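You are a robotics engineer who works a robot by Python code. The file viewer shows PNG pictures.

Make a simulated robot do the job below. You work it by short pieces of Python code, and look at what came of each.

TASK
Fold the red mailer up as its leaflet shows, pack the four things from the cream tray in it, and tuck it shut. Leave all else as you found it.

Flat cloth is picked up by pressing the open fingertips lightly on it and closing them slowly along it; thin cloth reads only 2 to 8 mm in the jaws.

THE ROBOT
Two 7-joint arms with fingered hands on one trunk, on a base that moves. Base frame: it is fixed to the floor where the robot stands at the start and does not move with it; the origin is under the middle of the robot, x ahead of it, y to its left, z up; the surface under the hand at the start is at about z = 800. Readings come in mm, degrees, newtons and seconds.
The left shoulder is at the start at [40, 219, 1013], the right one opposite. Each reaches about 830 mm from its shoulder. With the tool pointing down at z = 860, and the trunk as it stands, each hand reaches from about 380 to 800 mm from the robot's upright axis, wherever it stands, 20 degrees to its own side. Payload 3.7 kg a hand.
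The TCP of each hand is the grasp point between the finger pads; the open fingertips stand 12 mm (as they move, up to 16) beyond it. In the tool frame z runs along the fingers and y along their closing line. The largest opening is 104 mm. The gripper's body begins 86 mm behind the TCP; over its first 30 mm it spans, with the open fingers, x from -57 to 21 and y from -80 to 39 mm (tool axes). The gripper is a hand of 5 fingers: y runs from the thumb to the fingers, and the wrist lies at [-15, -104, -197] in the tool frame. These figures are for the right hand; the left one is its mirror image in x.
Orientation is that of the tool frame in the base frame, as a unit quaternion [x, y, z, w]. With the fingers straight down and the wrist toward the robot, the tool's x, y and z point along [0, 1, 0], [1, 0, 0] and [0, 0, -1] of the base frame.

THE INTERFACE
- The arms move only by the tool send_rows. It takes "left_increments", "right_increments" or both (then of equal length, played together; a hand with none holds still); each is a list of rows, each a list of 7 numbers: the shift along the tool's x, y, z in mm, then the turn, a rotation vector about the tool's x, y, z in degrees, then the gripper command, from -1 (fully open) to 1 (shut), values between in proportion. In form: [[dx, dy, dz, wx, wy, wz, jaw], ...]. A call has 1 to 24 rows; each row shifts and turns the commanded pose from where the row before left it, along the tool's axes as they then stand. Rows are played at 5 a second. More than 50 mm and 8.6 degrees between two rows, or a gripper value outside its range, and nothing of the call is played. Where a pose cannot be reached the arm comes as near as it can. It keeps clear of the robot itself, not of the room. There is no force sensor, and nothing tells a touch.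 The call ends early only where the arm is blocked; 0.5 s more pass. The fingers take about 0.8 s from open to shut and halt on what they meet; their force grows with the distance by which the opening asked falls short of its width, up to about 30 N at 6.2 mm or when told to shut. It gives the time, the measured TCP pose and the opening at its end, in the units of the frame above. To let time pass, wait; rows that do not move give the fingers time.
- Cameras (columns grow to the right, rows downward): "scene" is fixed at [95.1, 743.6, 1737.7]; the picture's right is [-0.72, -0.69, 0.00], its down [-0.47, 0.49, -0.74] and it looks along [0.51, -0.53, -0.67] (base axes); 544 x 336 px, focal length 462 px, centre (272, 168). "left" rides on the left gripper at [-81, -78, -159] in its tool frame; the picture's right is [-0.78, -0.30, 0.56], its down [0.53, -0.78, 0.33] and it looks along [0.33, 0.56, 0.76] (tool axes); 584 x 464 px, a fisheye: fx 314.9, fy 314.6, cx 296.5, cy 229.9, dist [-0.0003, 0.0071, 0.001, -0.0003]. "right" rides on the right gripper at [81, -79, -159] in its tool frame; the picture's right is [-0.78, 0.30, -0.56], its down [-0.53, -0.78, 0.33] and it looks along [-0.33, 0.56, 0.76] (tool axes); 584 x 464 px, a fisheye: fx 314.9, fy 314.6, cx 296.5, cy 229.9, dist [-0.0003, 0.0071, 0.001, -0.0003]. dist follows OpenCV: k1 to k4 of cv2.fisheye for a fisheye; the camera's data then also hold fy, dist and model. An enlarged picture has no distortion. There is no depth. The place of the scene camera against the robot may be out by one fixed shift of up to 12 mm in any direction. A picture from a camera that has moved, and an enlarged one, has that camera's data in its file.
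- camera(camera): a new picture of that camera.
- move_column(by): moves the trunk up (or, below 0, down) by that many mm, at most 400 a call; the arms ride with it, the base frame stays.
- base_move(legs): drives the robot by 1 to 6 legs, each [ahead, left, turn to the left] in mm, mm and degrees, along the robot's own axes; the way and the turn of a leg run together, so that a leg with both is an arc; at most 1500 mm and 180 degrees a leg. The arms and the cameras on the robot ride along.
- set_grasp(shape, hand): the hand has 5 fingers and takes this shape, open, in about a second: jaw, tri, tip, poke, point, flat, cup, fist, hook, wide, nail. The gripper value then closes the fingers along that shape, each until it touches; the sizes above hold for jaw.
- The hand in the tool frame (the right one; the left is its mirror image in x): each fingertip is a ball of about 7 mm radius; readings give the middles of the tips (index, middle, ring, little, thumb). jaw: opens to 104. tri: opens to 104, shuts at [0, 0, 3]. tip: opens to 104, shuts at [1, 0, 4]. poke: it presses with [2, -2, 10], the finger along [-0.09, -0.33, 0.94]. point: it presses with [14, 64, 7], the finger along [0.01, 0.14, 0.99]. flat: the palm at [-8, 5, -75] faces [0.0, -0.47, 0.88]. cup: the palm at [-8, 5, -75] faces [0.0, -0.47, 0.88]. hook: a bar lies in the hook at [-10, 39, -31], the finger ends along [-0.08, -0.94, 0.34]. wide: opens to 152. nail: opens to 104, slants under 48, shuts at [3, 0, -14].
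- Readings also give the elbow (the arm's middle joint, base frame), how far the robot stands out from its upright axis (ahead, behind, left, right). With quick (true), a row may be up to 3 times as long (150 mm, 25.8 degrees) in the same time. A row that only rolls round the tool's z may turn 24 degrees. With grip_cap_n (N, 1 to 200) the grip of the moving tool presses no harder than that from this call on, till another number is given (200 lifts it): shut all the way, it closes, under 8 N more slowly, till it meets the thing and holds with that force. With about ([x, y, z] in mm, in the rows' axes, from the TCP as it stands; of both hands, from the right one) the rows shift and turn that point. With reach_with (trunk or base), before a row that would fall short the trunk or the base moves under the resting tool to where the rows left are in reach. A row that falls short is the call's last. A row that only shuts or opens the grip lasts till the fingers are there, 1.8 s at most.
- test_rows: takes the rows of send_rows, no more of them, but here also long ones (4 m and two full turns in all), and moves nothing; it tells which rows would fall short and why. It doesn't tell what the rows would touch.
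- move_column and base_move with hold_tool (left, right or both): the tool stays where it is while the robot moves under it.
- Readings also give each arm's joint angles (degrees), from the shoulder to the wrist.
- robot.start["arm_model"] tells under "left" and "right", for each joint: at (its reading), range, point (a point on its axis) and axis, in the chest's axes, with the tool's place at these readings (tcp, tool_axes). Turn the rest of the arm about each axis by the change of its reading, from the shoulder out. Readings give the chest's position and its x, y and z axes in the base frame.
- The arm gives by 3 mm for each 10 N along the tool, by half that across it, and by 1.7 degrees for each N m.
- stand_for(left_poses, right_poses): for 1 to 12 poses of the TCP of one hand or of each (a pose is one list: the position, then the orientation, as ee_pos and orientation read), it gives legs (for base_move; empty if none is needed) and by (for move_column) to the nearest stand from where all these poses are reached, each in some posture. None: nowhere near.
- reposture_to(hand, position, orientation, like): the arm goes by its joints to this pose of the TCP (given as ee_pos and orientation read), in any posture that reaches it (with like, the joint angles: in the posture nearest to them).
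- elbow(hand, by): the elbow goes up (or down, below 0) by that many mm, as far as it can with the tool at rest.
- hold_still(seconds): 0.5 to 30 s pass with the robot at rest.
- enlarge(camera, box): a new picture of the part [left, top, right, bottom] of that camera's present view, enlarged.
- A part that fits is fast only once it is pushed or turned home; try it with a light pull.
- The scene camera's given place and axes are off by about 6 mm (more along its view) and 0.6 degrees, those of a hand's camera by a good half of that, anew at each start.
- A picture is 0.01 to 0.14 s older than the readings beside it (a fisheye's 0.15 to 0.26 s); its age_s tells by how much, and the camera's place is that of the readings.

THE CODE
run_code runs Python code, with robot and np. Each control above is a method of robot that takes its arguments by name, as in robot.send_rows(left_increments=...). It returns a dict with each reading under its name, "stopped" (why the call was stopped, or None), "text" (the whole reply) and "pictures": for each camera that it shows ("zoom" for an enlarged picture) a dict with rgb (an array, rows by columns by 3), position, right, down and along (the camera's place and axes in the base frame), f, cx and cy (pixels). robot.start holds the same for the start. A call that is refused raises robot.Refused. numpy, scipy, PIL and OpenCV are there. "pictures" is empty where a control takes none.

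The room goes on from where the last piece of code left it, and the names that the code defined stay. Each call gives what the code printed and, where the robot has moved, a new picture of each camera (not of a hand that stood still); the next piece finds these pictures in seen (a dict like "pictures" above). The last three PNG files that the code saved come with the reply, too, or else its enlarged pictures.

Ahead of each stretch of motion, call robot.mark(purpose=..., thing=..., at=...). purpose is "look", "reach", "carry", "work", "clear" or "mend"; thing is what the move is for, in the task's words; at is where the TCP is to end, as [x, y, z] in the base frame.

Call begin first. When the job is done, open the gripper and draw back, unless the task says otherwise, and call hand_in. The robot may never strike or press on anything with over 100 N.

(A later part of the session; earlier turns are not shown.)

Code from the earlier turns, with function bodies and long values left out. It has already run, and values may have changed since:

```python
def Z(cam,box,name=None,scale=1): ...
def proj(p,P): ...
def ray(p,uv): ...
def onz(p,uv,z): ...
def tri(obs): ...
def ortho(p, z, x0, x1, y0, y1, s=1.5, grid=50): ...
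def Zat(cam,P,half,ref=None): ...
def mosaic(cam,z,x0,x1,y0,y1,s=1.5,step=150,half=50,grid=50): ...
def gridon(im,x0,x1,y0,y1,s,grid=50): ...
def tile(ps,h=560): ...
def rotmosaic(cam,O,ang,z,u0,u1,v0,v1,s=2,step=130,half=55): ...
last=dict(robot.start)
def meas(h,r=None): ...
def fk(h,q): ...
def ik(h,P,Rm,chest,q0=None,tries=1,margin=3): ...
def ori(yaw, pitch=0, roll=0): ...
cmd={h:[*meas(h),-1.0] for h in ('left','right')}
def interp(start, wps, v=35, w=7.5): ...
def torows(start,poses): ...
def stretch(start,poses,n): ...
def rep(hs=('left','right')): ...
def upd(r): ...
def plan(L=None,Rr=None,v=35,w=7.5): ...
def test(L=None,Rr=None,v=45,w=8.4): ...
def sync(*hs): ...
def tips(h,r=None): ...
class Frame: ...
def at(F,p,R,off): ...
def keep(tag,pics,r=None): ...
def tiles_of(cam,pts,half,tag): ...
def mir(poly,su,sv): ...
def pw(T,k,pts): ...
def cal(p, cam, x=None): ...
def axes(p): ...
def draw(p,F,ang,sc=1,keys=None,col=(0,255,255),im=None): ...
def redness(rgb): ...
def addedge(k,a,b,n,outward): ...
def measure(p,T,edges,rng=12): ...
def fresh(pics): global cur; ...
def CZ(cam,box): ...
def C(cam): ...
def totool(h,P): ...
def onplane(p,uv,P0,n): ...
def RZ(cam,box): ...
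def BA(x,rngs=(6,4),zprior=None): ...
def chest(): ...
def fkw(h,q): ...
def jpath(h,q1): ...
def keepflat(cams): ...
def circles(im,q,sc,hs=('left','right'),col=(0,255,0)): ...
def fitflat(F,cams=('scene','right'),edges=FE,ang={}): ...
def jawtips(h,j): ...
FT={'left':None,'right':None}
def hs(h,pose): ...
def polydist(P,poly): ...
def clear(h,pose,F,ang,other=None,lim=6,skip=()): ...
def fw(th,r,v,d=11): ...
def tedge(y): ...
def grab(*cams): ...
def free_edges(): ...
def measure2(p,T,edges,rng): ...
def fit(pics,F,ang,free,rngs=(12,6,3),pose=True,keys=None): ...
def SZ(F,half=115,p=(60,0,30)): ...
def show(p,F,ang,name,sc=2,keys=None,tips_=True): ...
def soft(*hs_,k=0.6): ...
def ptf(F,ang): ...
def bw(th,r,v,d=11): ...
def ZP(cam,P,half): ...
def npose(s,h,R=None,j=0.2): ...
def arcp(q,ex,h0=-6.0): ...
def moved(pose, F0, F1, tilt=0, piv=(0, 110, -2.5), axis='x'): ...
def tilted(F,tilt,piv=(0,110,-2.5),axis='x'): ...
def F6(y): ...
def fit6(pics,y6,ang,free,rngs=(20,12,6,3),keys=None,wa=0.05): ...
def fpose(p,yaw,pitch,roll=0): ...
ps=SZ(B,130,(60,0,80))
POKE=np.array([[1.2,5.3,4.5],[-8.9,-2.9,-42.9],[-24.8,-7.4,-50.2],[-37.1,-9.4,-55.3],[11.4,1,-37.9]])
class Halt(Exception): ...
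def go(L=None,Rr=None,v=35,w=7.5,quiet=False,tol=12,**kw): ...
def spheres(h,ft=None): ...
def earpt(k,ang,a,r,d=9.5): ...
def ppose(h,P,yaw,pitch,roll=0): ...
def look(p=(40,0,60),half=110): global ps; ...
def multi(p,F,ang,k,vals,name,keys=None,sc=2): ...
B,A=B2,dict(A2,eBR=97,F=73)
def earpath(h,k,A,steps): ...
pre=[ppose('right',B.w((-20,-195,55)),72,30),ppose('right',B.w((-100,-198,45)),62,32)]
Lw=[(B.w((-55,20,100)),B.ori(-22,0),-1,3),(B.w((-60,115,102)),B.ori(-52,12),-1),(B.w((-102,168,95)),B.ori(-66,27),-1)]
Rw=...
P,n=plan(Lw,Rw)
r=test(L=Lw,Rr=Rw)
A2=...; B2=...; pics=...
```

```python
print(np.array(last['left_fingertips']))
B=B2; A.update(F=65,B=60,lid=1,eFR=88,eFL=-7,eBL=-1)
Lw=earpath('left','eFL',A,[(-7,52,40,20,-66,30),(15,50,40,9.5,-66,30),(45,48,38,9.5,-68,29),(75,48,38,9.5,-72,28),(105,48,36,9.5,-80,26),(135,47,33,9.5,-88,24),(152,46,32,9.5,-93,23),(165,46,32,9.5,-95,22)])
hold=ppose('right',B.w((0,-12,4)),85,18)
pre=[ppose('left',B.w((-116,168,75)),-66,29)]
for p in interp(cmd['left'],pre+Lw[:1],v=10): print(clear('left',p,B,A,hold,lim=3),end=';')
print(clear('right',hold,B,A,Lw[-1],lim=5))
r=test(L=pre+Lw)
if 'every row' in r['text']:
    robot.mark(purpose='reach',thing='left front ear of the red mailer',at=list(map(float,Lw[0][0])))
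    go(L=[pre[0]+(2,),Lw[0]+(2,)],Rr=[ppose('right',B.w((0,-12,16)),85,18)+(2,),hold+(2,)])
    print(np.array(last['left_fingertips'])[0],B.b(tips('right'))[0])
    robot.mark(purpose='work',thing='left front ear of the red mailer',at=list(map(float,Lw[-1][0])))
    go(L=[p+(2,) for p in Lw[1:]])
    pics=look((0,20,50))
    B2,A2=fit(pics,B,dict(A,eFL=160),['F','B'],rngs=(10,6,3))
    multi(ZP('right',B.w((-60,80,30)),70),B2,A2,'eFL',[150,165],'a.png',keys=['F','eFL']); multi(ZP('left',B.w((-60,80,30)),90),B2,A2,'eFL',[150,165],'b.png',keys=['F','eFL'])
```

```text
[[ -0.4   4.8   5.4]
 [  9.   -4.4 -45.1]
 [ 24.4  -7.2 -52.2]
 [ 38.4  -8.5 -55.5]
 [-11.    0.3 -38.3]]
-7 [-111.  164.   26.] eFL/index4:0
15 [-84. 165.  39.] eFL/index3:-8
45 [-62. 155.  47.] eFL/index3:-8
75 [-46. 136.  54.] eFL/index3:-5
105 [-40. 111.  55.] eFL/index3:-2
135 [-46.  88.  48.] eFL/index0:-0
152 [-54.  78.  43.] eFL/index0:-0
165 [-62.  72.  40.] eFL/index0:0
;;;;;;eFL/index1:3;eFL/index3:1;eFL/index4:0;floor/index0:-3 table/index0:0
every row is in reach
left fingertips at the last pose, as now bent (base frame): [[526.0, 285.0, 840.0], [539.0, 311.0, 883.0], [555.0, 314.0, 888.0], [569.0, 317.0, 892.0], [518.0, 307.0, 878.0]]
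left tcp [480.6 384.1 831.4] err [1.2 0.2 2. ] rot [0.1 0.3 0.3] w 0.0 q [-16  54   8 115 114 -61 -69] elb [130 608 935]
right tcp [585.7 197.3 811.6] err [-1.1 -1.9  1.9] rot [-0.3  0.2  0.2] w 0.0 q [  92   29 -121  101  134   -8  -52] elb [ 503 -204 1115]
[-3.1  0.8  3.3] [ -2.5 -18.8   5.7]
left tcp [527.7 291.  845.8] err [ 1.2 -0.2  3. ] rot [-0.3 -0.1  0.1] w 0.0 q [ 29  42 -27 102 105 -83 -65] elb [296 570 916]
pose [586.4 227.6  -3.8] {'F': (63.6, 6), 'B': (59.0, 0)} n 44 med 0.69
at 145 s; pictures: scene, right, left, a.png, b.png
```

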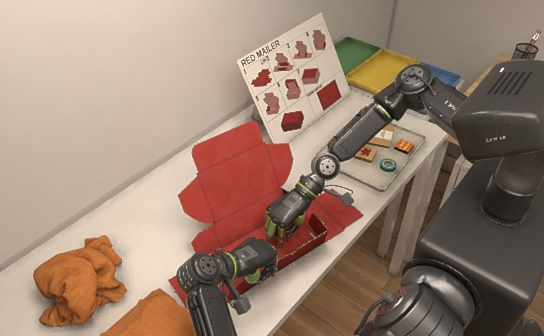

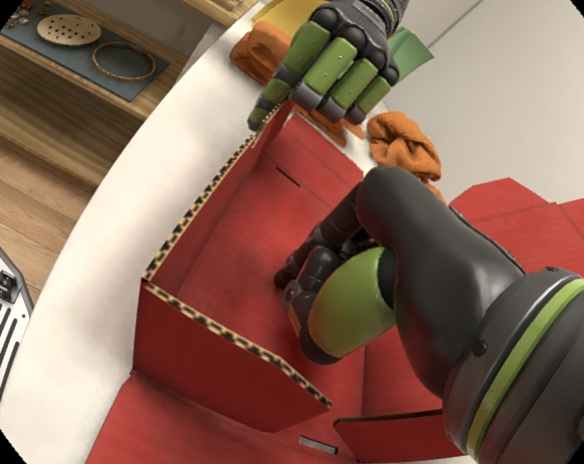

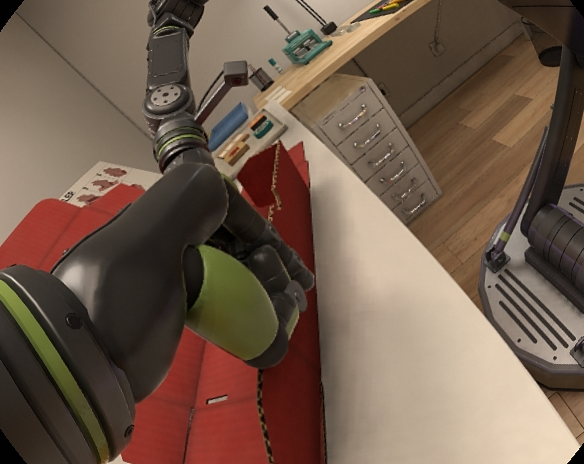

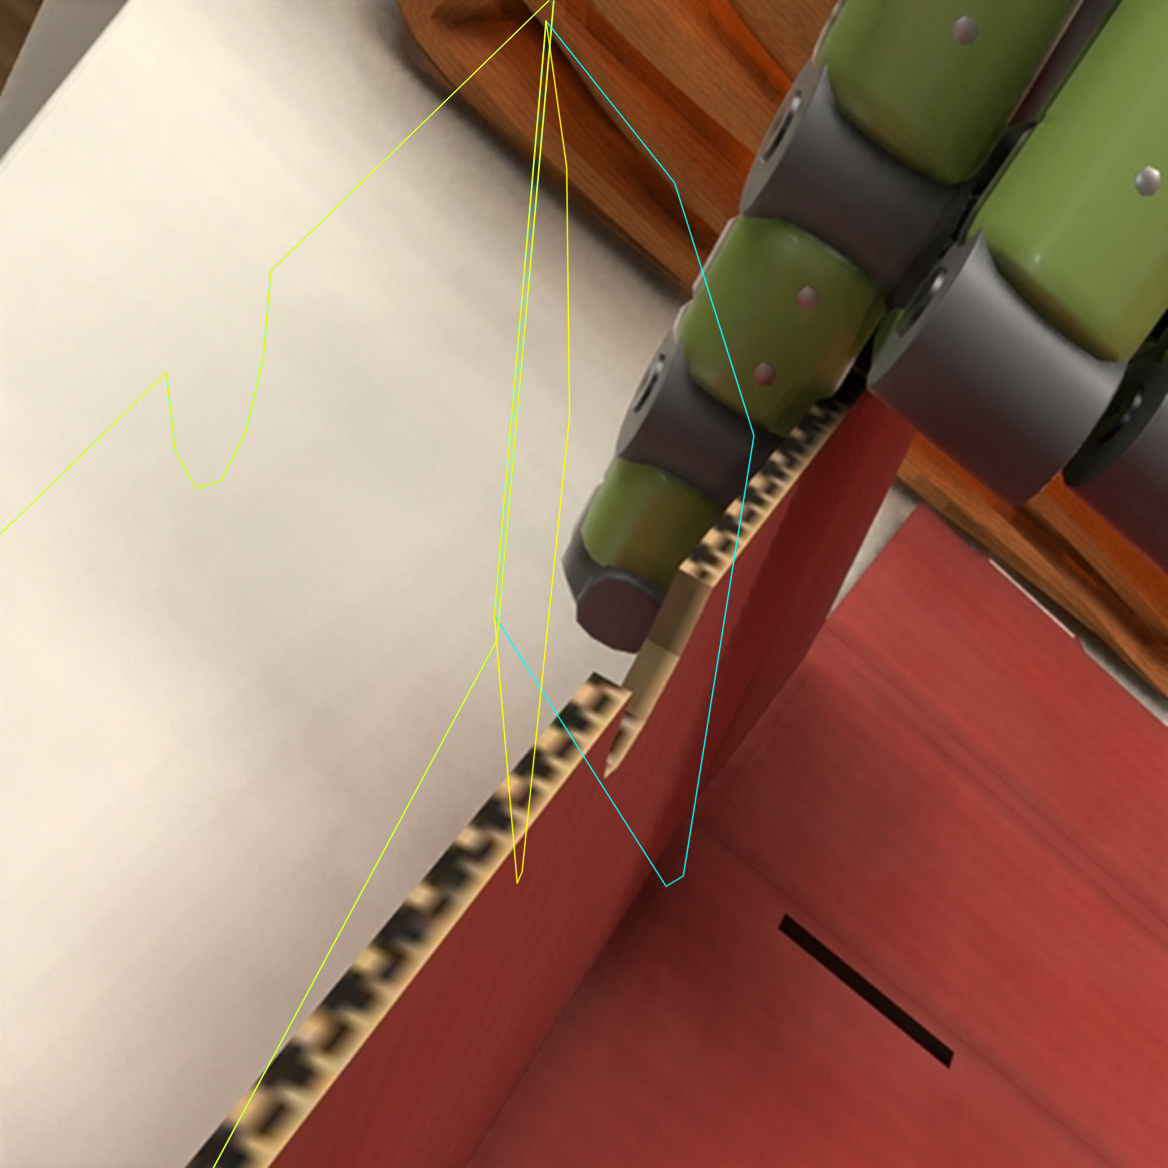

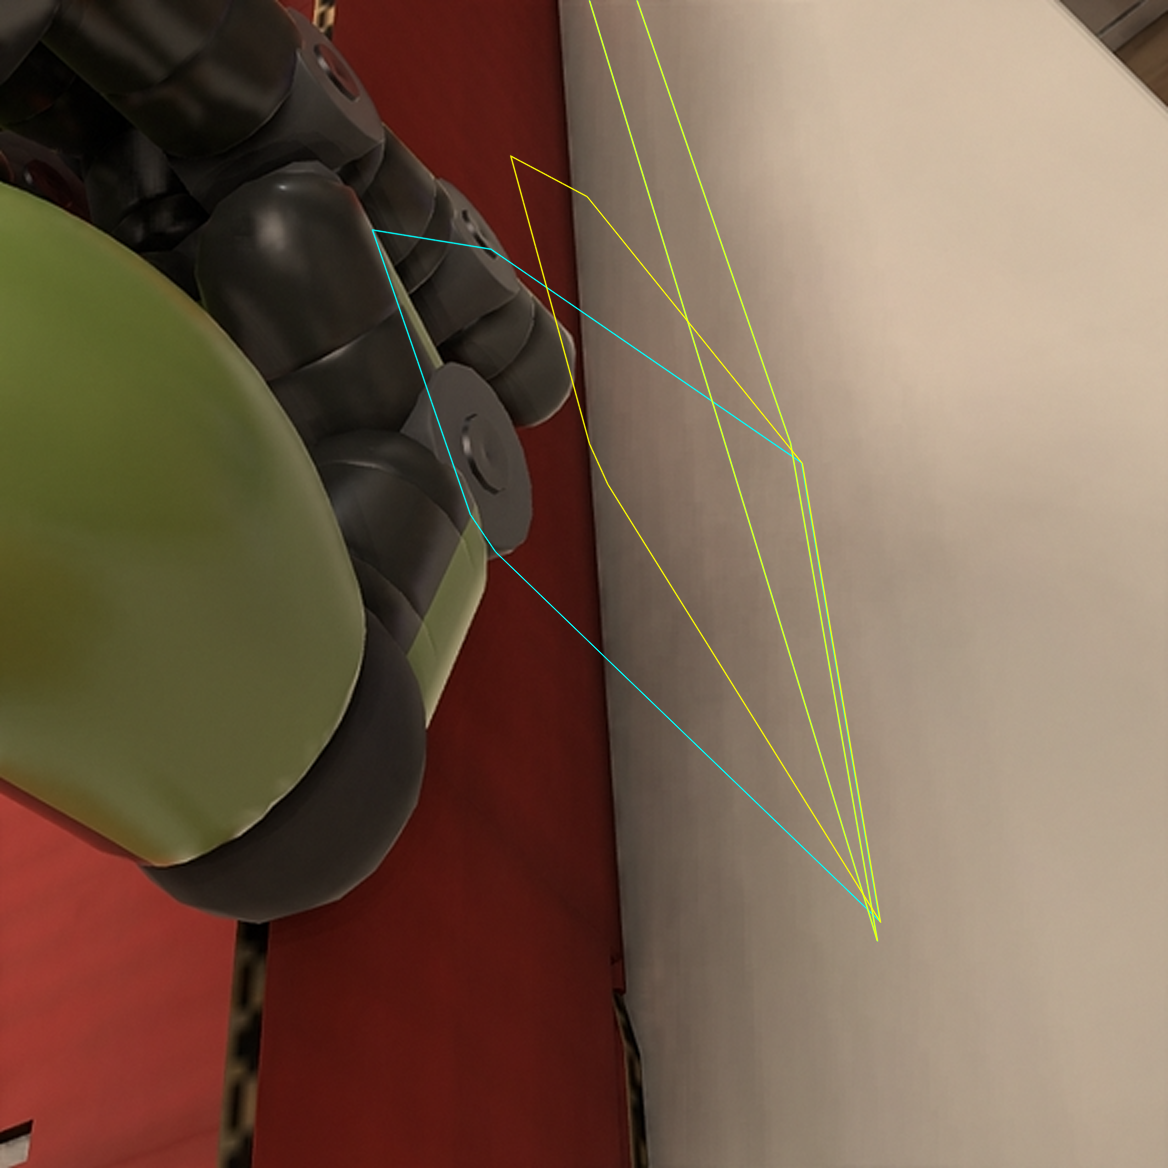

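```python
best=None
for yw in (-14,-18,-22):
    piv=tips('right')[0]; F0=Frame(0,0,803.1,yw); F0.o[:2]=piv[:2]-F0.R.apply([-2,-16,0])[:2]
    B2,A2=fit(pics,F0,dict(A,eFL=5,F=75),['F','B'],rngs=(20,12,6,3))
B2,A2=fit(pics,B2,A2,['F','B','eFL','eBL','eFR'],rngs=(8,6,3))
show(ps,B2,A2,'a.png'); show(C('right'),B2,A2,'b.png'); print(B2.b(tips('right'))[0],B2.b(tips('left'))[0])
```

```text
pose [601.9 210.  -10.6] {'F': (59.7, 1), 'B': (61.6, 0)} n 97 med 0.48
pose [601.9 210.  -10.6] {'F': (59.7, 1), 'B': (61.5, 0)} n 102 med 0.52
pose [600.1 210.9 -11.6] {'F': (81.3, 15), 'B': (60.8, 0)} n 103 med 0.51
pose [601.7 209.5 -10.6] {'F': (78.5, 16), 'B': (60.5, 0), 'eFL': (-2.1, 1), 'eBL': (0.0, 7), 'eFR': (103.2, 10)} n 120 med 0.23
[-16.  -15.6   4.7] [-89.4  65.2  39.3]
at 145 s; pictures: a.png, b.png
```

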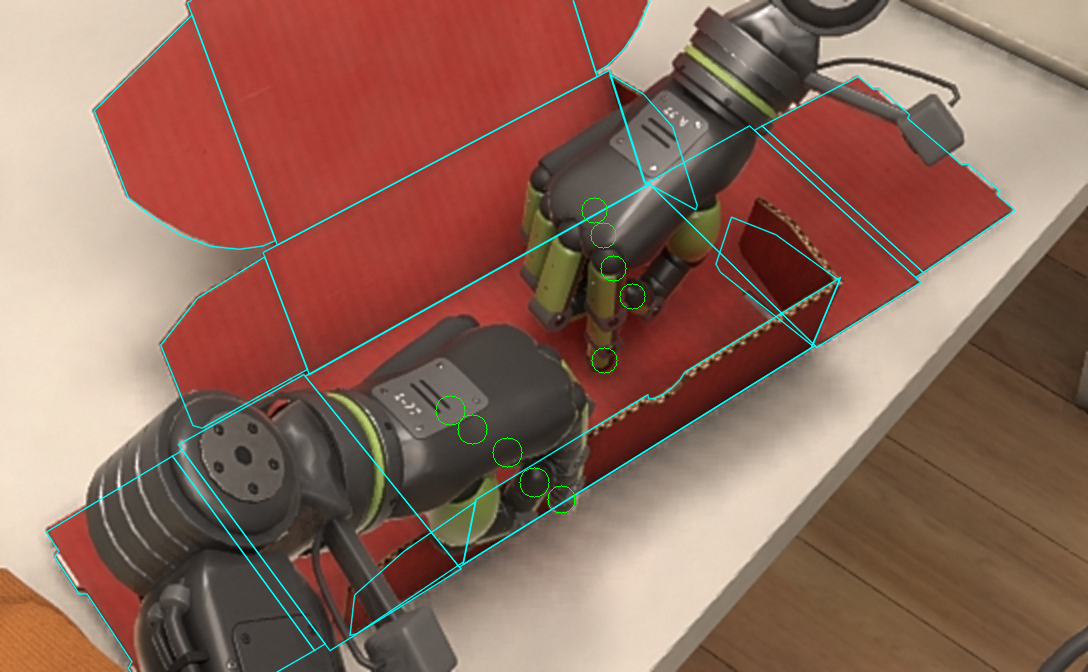

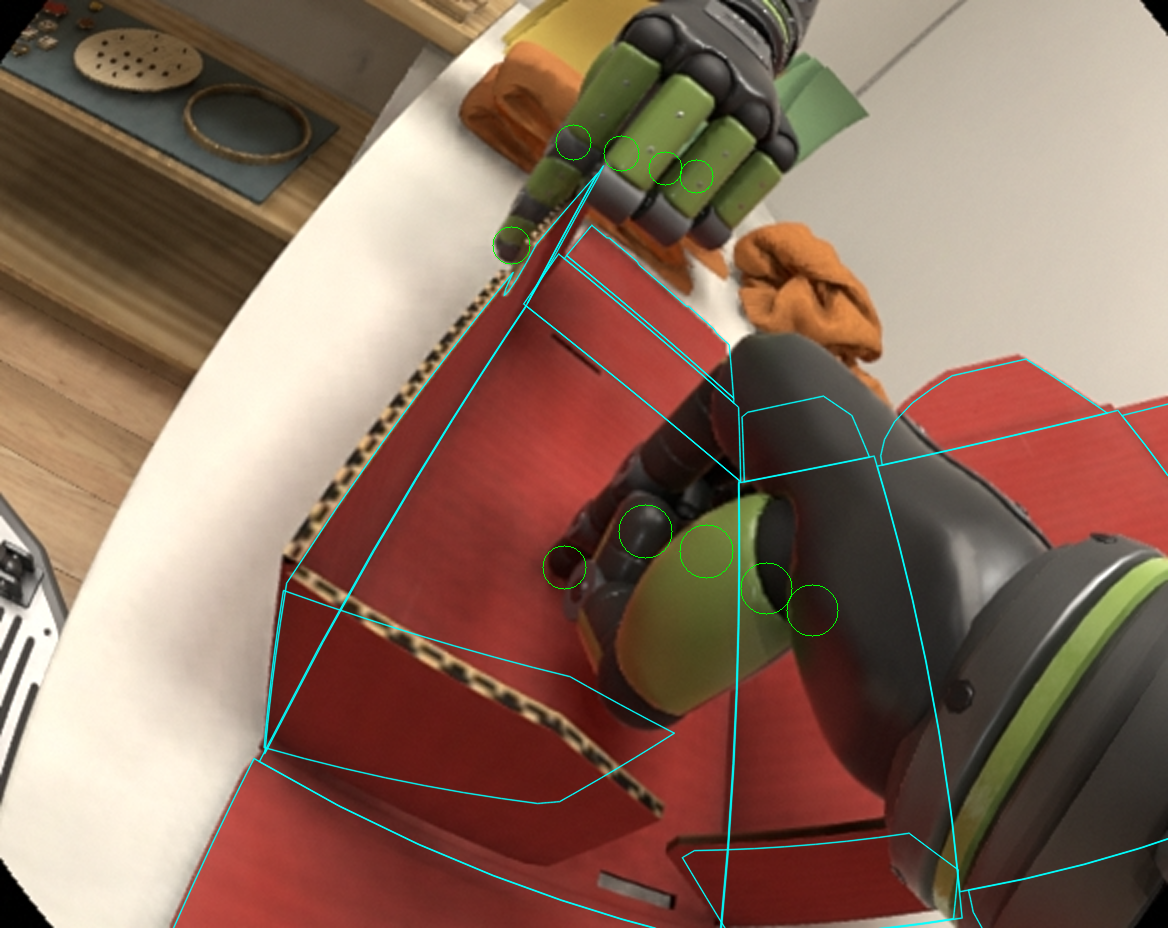

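```python
B=B2; A.update(F=68,B=60,eFL=-4,eFR=88); soft('left',k=0.5)
Lw=[ppose('left',B.w((-98,70,92)),-88,22)+(2,),ppose('left',B.w((-52,80,88)),-85,20)+(2,),ppose('left',B.w((-54,80,17)),-82,20)+(3,),ppose('left',B.w((-68,80,15)),-82,20)+(1,),ppose('left',B.w((-96,68,15)),-76,20)+(4,)]
print([clear('left',p,B,A,cmd['right'],lim=3) for p in interp(cmd['left'],Lw[:4])])
robot.mark(purpose='mend',thing='red mailer',at=list(map(float,Lw[-1][0])))
go(L=Lw)
pics=look((0,20,50))
for yw in (-2,3):
    piv=tips('right')[0]; F0=Frame(0,0,803.1,yw); F0.o[:2]=piv[:2]-F0.R.apply([-13,-16,0])[:2]
    B2,A2=fit(pics,F0,A,['F','B'],rngs=(20,12,6,3))
show(ps,B2,A2,'a.png'); show(C('right'),B2,A2,'b.png'); print(B2.b(tips('right'))[0],B2.b(tips('left'))[0])
```

```text
['F/index0:-5', '', '', '', '', '', '', 'F/thumb42:-1 eFL/thumb46:-3']
left tcp [521.9 300.7 819.2] err [ 1.3  0.1 -1.3] rot [0.4 0.  0.1] w 0.0 q [ 21  46 -25 108 100 -74 -61] elb [262 580 915]
pose [585.8 212.5  -2.2] {'F': (63.6, 23), 'B': (60.5, 5)} n 153 med 0.7
pose [585.8 212.5  -2.2] {'F': (63.6, 22), 'B': (60.5, 5)} n 148 med 0.65
[ -1.1 -12.1   6.8] [-69.2  84.1  13.1]
at 147 s; pictures: scene, left, a.png, b.png
```

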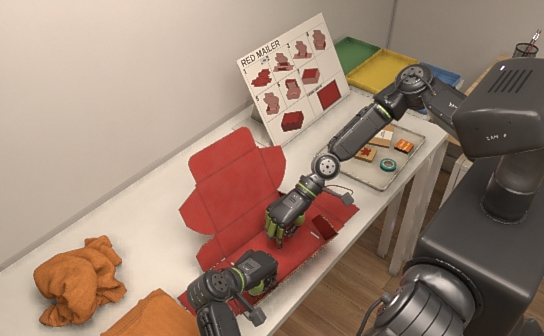

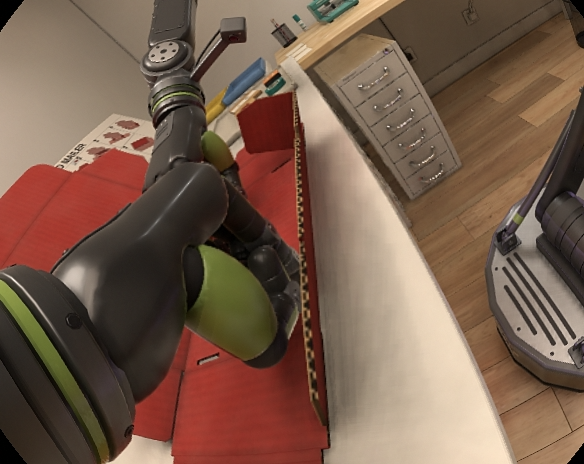

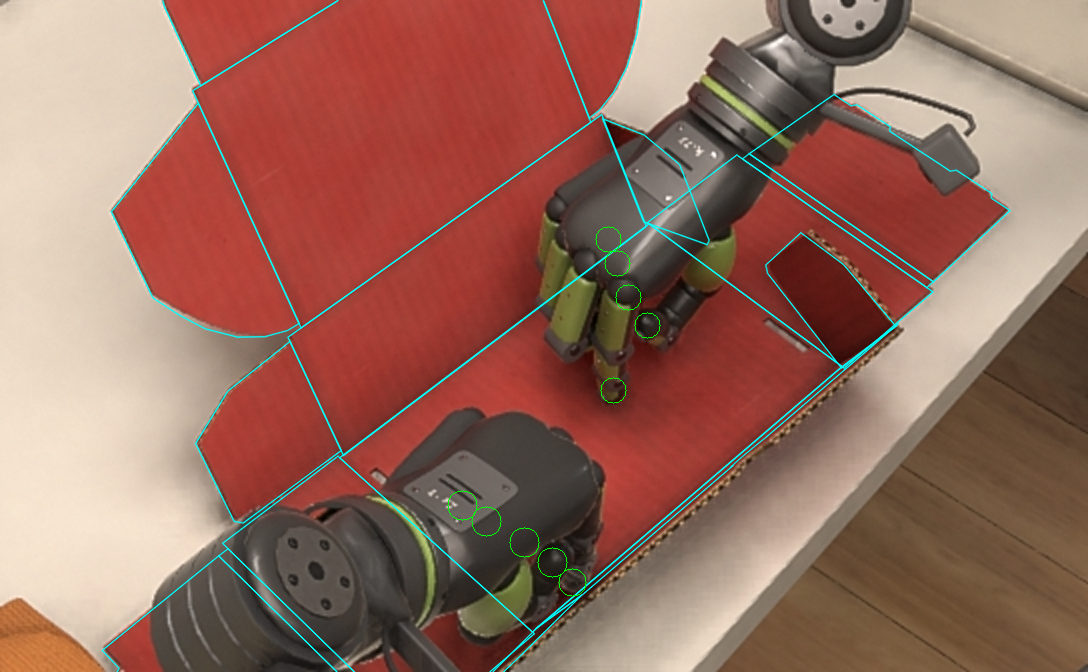

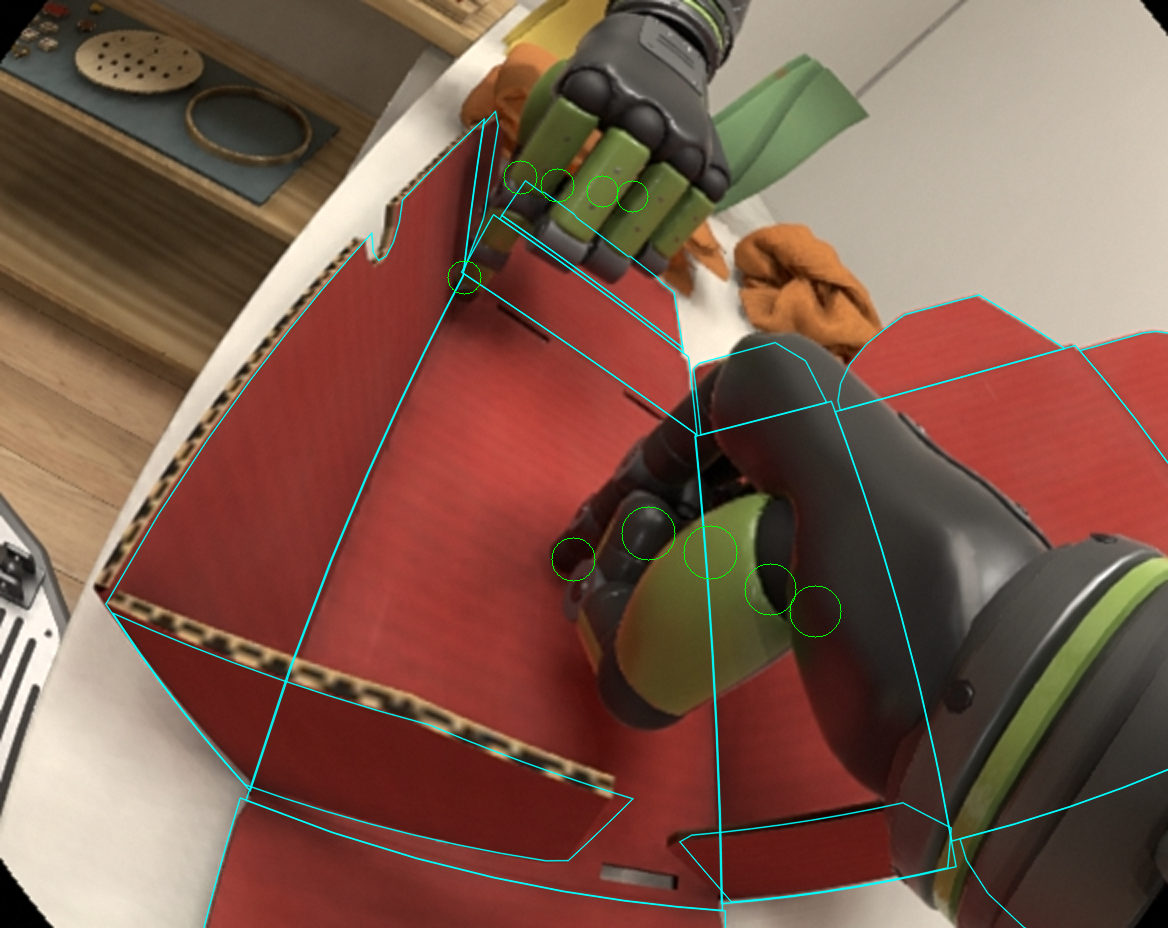

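```python
B=B2; A.update(F=64,B=60.5,eFL=-5); soft('left',k=0.5)
Lw=[ppose('left',B.w((-58,90,45)),-78,20)+(1,),ppose('left',B.w((-62,110,95)),-76,22)+(2,),ppose('left',B.w((-120,168,88)),-68,28)+(3,)]
Rw=[ppose('right',B.w((0,-15,50)),87,14)+(2,),(B.w((-5,-38,95)),B.ori(90,0),-1,3)]
r=test(L=Lw,Rr=Rw)
if 'every row' in r['text']:
    robot.mark(purpose='mend',thing='floor of the red mailer',at=list(map(float,B.w((-5,-38,10)))))
    go(L=Lw,Rr=Rw); soft('left','right',k=0.6)
    upd(robot.set_grasp(shape='jaw',hand='right')); FT['right']=None
    hold=(B.w((-5,-38,2)),B.ori(90,-0.3),-1)
    print(clear('right',hold,B,A,lim=5))
    Lw=earpath('left','eFL',A,[(-5,52,40,24,-66,30)])
    go(L=[Lw[0]+(4,)],Rr=[(B.w((-5,-38,25)),hold[1],-1,2),hold+(2,)])
    pics=look((0,20,50))
    B2,A2=fit(pics,B,A,['F','B','eFL'],rngs=(10,6,3))
    print(B2.b(tips('right')),B2.b(tips('left'))[0]); show(ps,B2,A2,'a.png')
```

```text
every row is in reach
left fingertips at the last pose, as now bent (base frame): [[470.0, 389.0, 890.0], [471.0, 419.0, 932.0], [484.0, 431.0, 937.0], [493.0, 439.0, 942.0], [458.0, 411.0, 927.0]]
right fingertips at the last pose, as now bent (base frame): [[578.0, 176.0, 896.0], [589.0, 171.0, 946.0], [604.0, 167.0, 954.0], [616.0, 164.0, 961.0], [574.0, 172.0, 940.0]]
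left tcp [471.2 393.4 890.1] err [-0.   1.6 -2.5] rot [0.3 0.  0.2] w 0.0 q [-16  60  15 120 118 -65 -62] elb [139 626 967]
right tcp [581.2 174.  898.4] err [ 1.9 -0.7  0.3] rot [-0.5  0.  -0.2] w 0.0 q [ 115   23 -127  104  130  -26  -32] elb [ 493 -173 1239]
floor/thumb40:-8 oR/thumb40:4 table/middle10:-6
-5 [-113.  164.   25.] 
left tcp [477.4 379.7 829.1] err [-1.5 -1.2  1.4] rot [ 0.1  0.1 -0.2] w 0.0 q [-15  53   6 115 113 -62 -70] elb [133 604 933]
right tcp [580.7 176.4 813.4] err [1.4 1.7 8.3] rot [ 1.4 -0.5 -0.1] w 97.0 q [ 104   20 -131  100  125  -16  -34] elb [ 516 -157 1185]
pose [586.  212.1  -2.2] {'F': (61.8, 21), 'B': (60.8, 6), 'eFL': (-0.9, 4)} n 226 med 0.69
[[ -9.2  21.6   8.4]
 [  6.4  22.    7.3]
 [ 23.   23.9  11.2]
 [ 39.   17.7  28.6]
 [ -3.6 -95.7   6.6]] [-116.1  160.7   23.3]
at 152 s; pictures: scene, right, left, a.png
```

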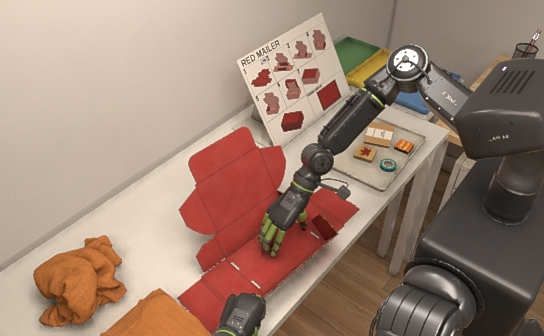

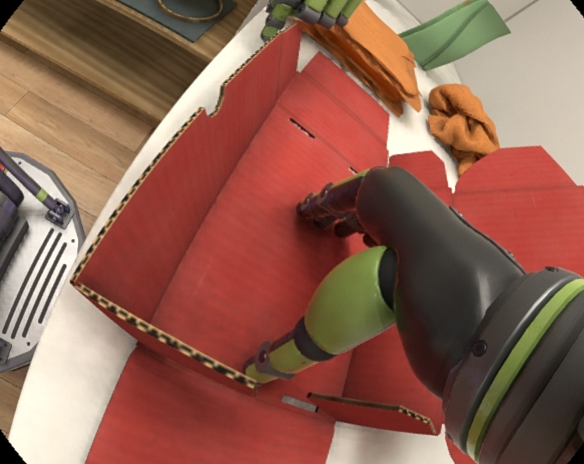

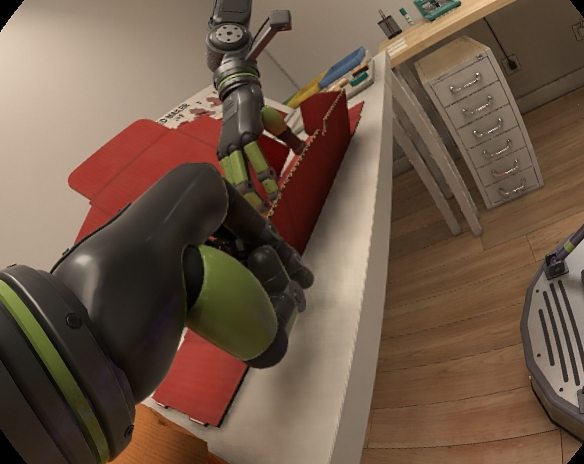

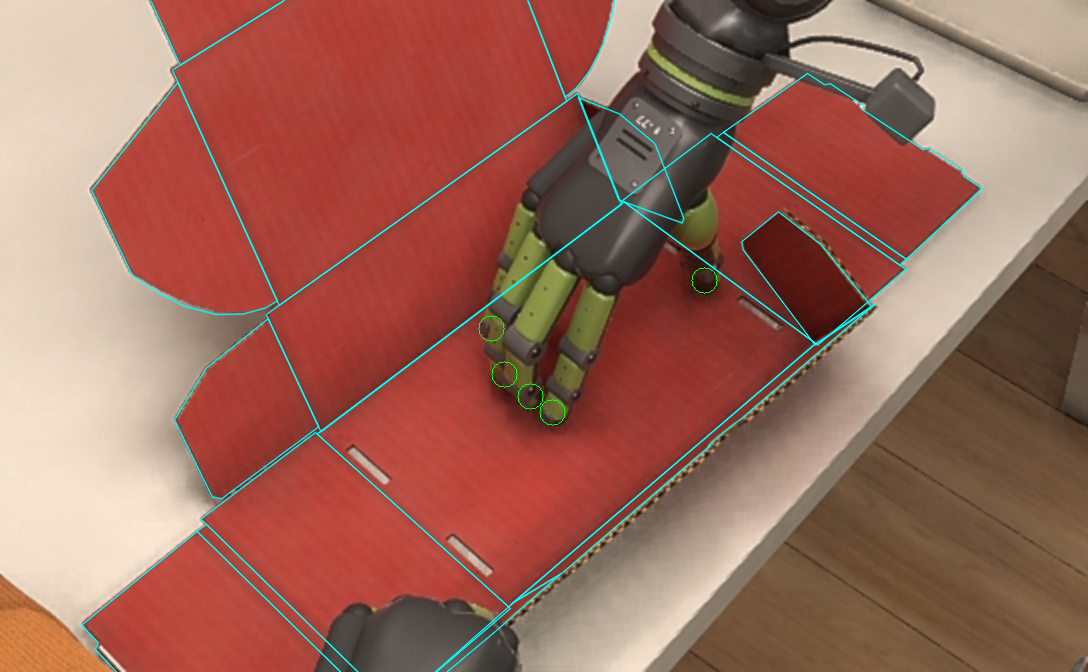

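```python
B=B2; A.update(F=65,B=60.5,eFL=-2); soft('left',k=0.5)
Lw=earpath('left','eFL',A,[(15,50,38,10.5,-66,30),(45,48,36,10.5,-68,29),(75,48,36,9.5,-72,28),(105,48,35,9.5,-80,26),(135,47,33,9.5,-88,24),(152,46,32,9.5,-93,23),(165,46,32,9.5,-95,22)])
robot.mark(purpose='work',thing='left front ear of the red mailer',at=list(map(float,Lw[-1][0])))
go(L=[p+(2,) for p in Lw[:3]])
pics=look((0,20,50))
B2,A2=fit(pics,B,dict(A,eFL=80),['F','B'],rngs=(12,6,3))
moved_=np.linalg.norm(B2.o-B.o)+2*abs(B2.yaw-B.yaw); print(moved_)
if moved_<6:
    B=B2
    Lw=earpath('left','eFL',A,[(105,48,35,9.5,-80,26),(135,47,33,9.5,-88,24),(152,46,32,9.5,-93,23),(165,46,32,9.5,-95,22)])
    go(L=[p+(2,) for p in Lw]); pics=look((0,20,50))
    B2,A2=fit(pics,B,dict(A,eFL=160),['F','B'],rngs=(12,6,3))
multi(ZP('right',B.w((-60,80,30)),70),B2,A2,'eFL',[150,165],'a.png',keys=['F','eFL']); multi(ZP('left',B.w((-60,80,30)),90),B2,A2,'eFL',[150,165],'b.png',keys=['F','eFL'])
```

```text
15 [-84. 165.  37.] eFL/index3:-8
45 [-61. 156.  45.] eFL/index3:-7
75 [-45. 136.  52.] eFL/index3:-5
105 [-39. 111.  54.] eFL/index3:-2
135 [-46.  88.  48.] eFL/index0:-0
152 [-54.  78.  43.] eFL/index0:0
165 [-62.  72.  40.] eFL/index0:-0
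left tcp [545. 350. 858.] err [-1.   0.4  2.5] rot [-0.2  0.1 -0.1] w 0.0 q [ 13  50 -12 106 109 -68 -62] elb [230 598 923]
pose [586.8 213.8  -2.5] {'F': (64.3, 0), 'B': (61.1, 7)} n 197 med 0.45
2.441858311634136
105 [-39. 111.  54.] eFL/index3:-2
135 [-46.  88.  48.] eFL/index0:0
152 [-54.  78.  43.] eFL/index0:0
165 [-62.  72.  40.] eFL/index0:0
left tcp [528.4 286.6 842.4] err [ 0.2 -1.9 -0.4] rot [-0.3 -0.1  0. ] w 0.0 q [ 29  41 -27 101 105 -84 -67] elb [303 564 913]
pose [586.7 213.6  -2.4] {'F': (64.1, 29), 'B': (61.2, 7)} n 170 med 0.31
at 159 s; pictures: scene, right, left, a.png, b.png
```

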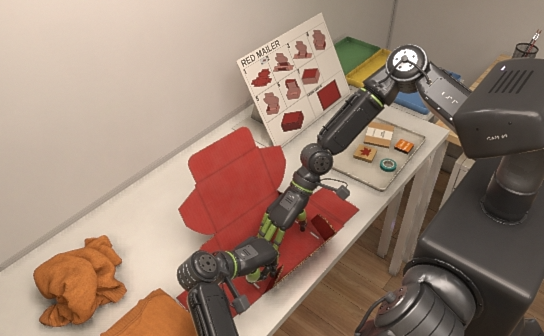

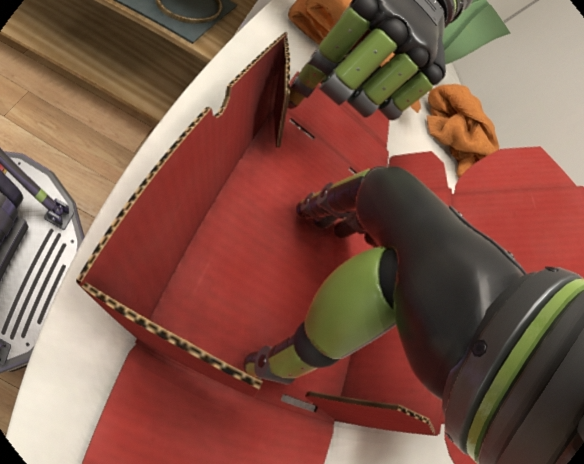

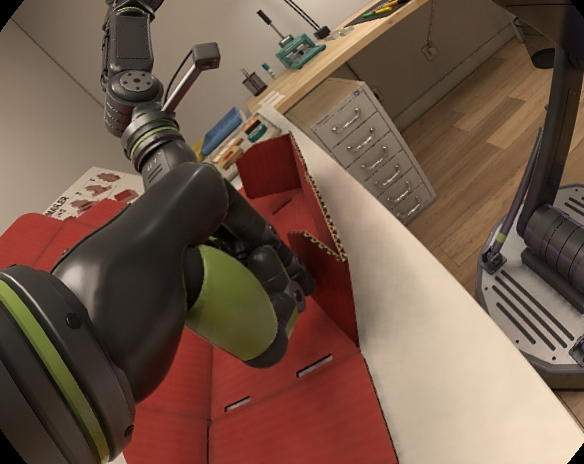

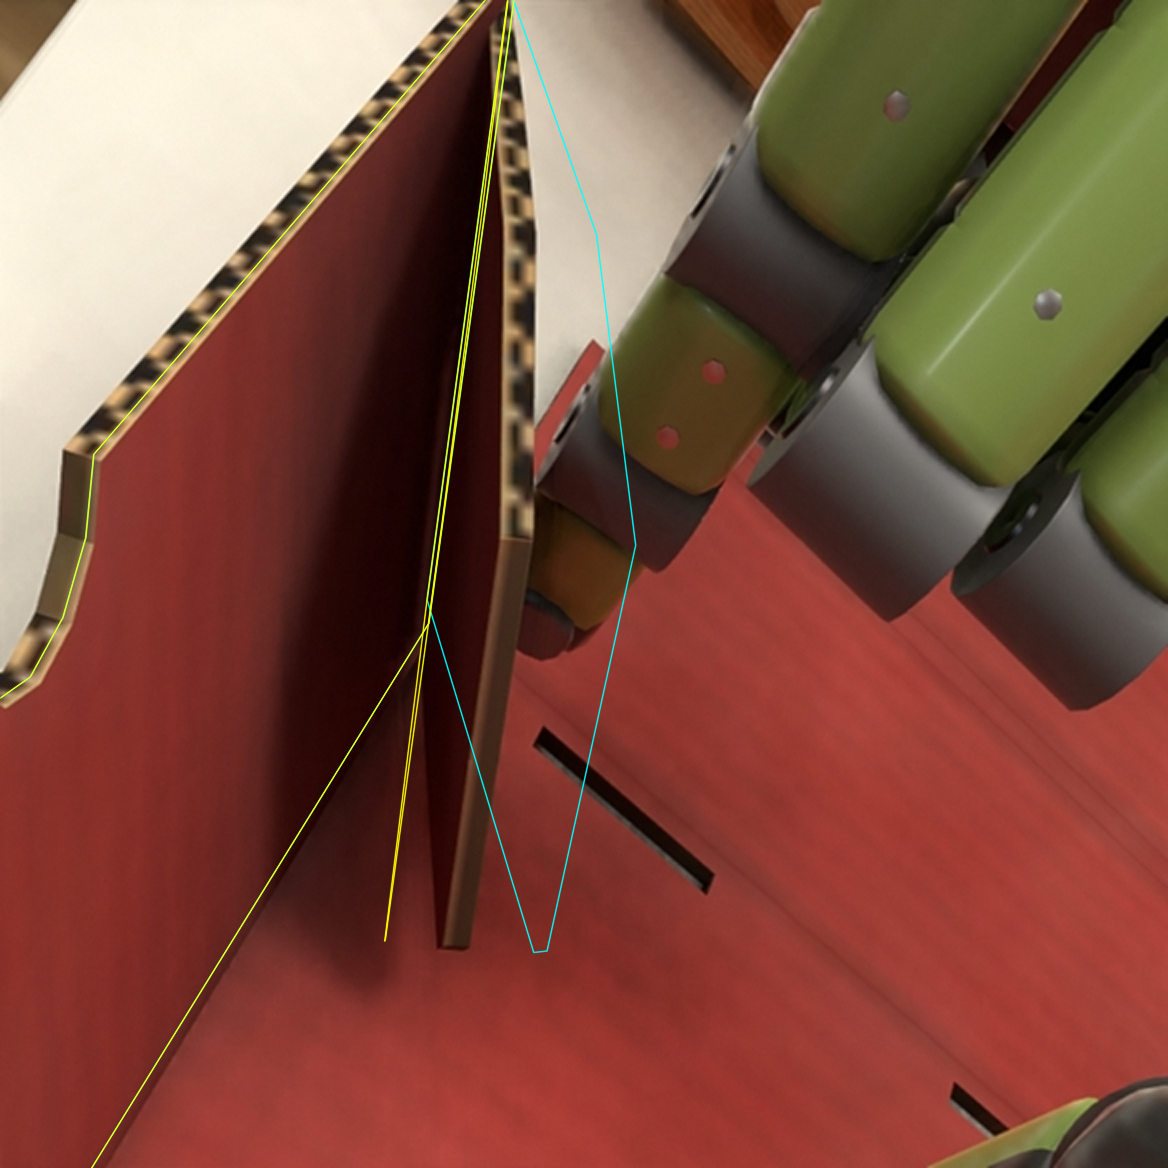

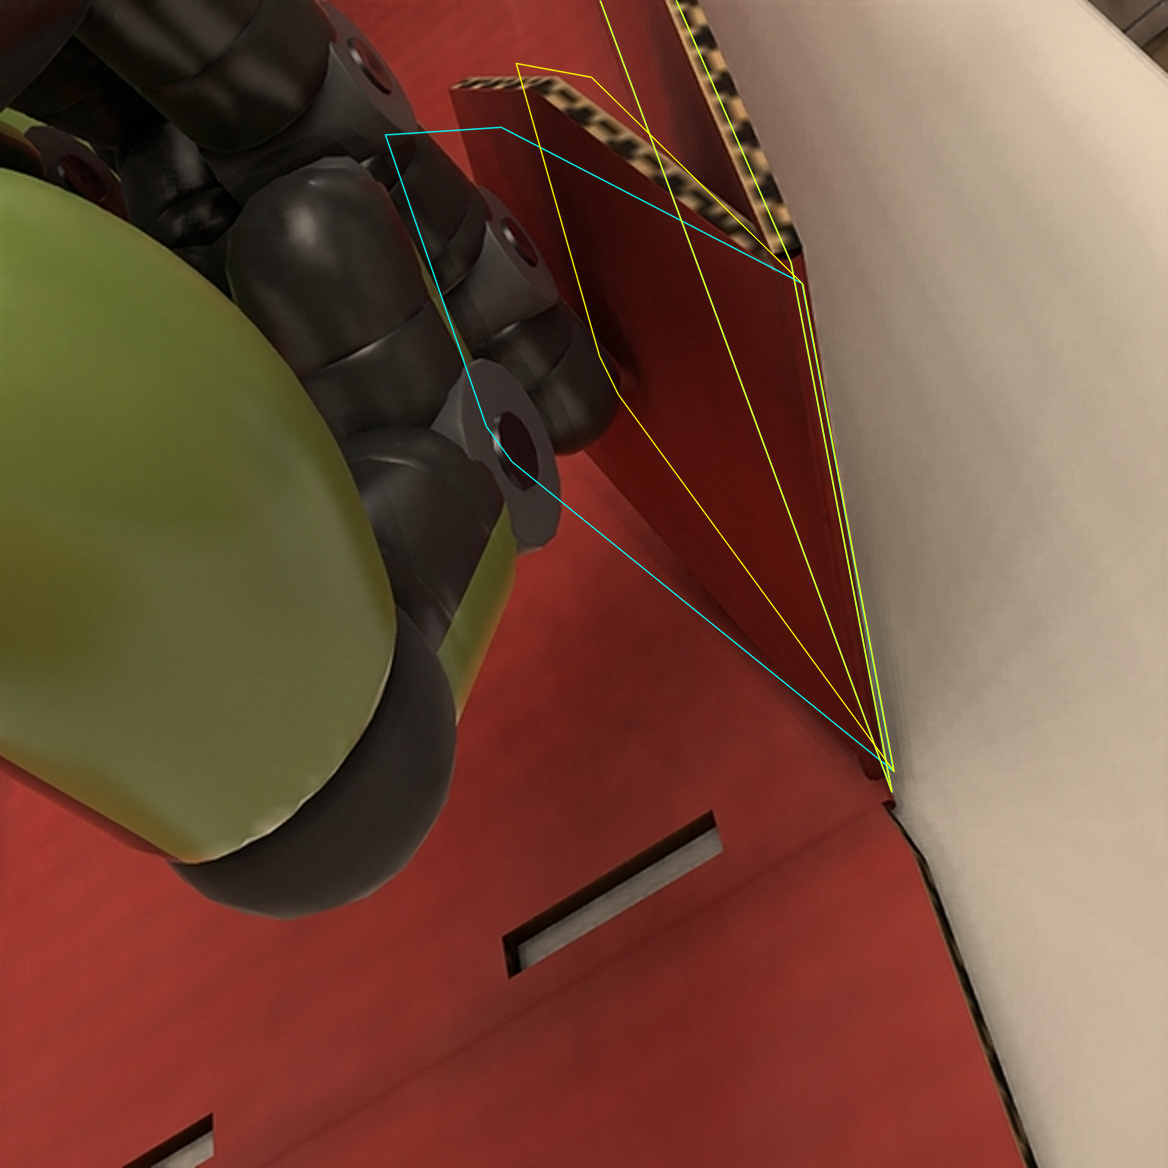

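```python
B=B2; A.update(F=65,B=61)
L0=earpath('left','eFL',A,[(138,47,33,9.5,-88,24),(110,48,36,9.5,-82,24),(82,48,38,11,-80,25)])
A['eFL']=89
mid=[ppose('left',B.w((10,175,55)),-78,30),ppose('left',B.w((72,196,42)),-80,35),ppose('left',B.w((116,190,30)),-82,37)]
Lw=earpath('left','eBL',A,[(0,54,36,24,-84,38),(20,50,30,12,-85,38),(45,48,26,11,-86,37),(70,48,25,10,-85,35),(95,48,24,9.5,-80,32),(118,48,24,9.5,-74,30),(140,48,24,9.5,-66,26),(154,48,24,9.5,-60,24),(165,48,24,9.5,-56,23)])
for p in interp(L0[-1],mid+Lw[:1],v=12):
    W,rr,nm=hs('left',p); m=W[:,1]+rr>475; print(clear('left',p,B,A,cmd['right'],lim=3),(W[m,2]-rr[m]).min().round(),end=';')
r=test(L=L0+mid+Lw)
print(tri([(C('left'),(210,455))]) if False else '')
```

```text
138 [-47.  86.  48.] eFL/index0:0
110 [-40. 107.  55.] eFL/index3:-2
82 [-43. 132.  55.] eFL/index3:-3
0 [108. 169.  20.] eBL/index4:-1
20 [ 79. 166.  29.] eBL/index4:-8
45 [ 59. 156.  36.] eBL/index4:-8
70 [ 45. 140.  42.] eBL/index4:-4
95 [ 38. 120.  45.] eBL/index3:-1
118 [ 39. 100.  45.] eBL/index0:0
140 [46. 83. 41.] eBL/index0:0
154 [53. 75. 37.] eBL/index0:0
165 [59. 70. 33.] eBL/index0:0
 909.0; 908.0; 907.0; 906.0; 905.0; 902.0; 887.0; 879.0; 870.0; 862.0; 858.0; 855.0; 852.0; 848.0; 845.0; 841.0; 837.0; 839.0; 845.0;eBL/index4:-2 852.0;left hand would fall short: row 9 (row 9: the arm is stretched; short by 5.0 mm and 0.0 degrees; another posture of the arm reaches the last pose; with reach_with the robot looks for a place from which the rows are in reach)
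left fingertips at the last pose, as now bent (base frame): [[646.0, 280.0, 834.0], [645.0, 304.0, 879.0], [656.0, 318.0, 885.0], [664.0, 328.0, 889.0], [634.0, 295.0, 873.0]]
at 161 s; pictures: scene
```

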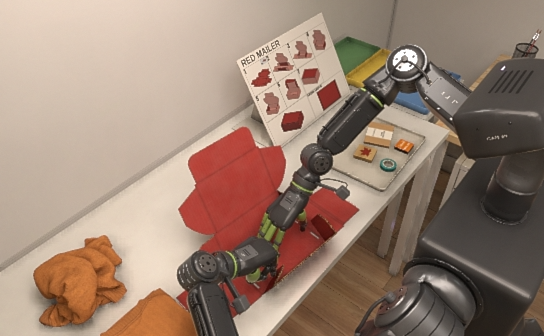

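```python
mid=[ppose('left',B.w((10,172,58)),-76,29),ppose('left',B.w((70,194,48)),-74,32),ppose('left',B.w((112,189,34)),-72,35)]
Lw=earpath('left','eBL',A,[(0,57,34,22,-73,37),(20,52,28,12,-77,38),(45,48,26,11,-82,37),(70,48,25,10,-84,35),(95,48,24,9.5,-80,32),(118,48,24,9.5,-74,30),(140,48,24,9.5,-66,26),(154,48,24,9.5,-60,24),(165,48,24,9.5,-56,23)])
print([clear('left',p,B,A,cmd['right'],lim=2) for p in interp(L0[-1],mid+Lw[:1],v=12)])
r=test(L=L0+mid+Lw)
if 'every row' in r['text']:
    robot.mark(purpose='reach',thing='left back ear of the red mailer',at=list(map(float,Lw[0][0])))
    go(L=[L0[0]+(1,),L0[1]+(1,),L0[2]+(2,)]+mid+Lw[:1])
    robot.mark(purpose='work',thing='left back ear of the red mailer',at=list(map(float,Lw[-1][0])))
    go(L=[p+(2,) for p in Lw[1:]])
    pics=look((0,20,50))
    B2,A2=fit(pics,B,dict(A,eBL=160),['F','B'],rngs=(12,6,3))
    multi(ZP('right',B.w((50,80,30)),70),B2,A2,'eBL',[150,165],'a.png',keys=['B','eBL']); multi(ZP('left',B.w((50,80,30)),90),B2,A2,'eBL',[150,165],'b.png',keys=['B','eBL'])
```

```text
0 [103. 172.  19.] eBL/index4:-4
20 [ 76. 168.  28.] eBL/index3:-8
45 [ 59. 156.  36.] eBL/index4:-8
70 [ 45. 140.  42.] eBL/index4:-4
95 [ 38. 120.  45.] eBL/index3:-1
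118 [ 39. 100.  45.] eBL/index0:0
140 [46. 83. 41.] eBL/index0:0
154 [53. 75. 37.] eBL/index0:0
165 [59. 70. 33.] eBL/index0:0
['', '', '', '', '', '', '', '', '', '', '', '', '', '', '', '', '', 'eBL/index3:1', 'eBL/index4:-5']
every row is in reach
left fingertips at the last pose, as now bent (base frame): [[650.0, 276.0, 834.0], [645.0, 305.0, 879.0], [656.0, 318.0, 885.0], [664.0, 328.0, 889.0], [634.0, 294.0, 874.0]]
left tcp [696.6 380.1 820.3] err [-0.7 -0.6 -2.1] rot [-0.3  0.1  0. ] w 0.0 q [ 43  30 -21  51 110 -84 -89] elb [372 522 934]
left tcp [648.6 281.1 835.8] err [-0.1  0.2 -0.4] rot [-0.2 -0.3  0.1] w 0.0 q [ 29  37 -28 100  81 -57 -38] elb [307 547 903]
pose [587.  213.6  -2.5] {'F': (63.6, 28), 'B': (64.3, 5)} n 172 med 0.44
at 171 s; pictures: scene, left, a.png, b.png
```

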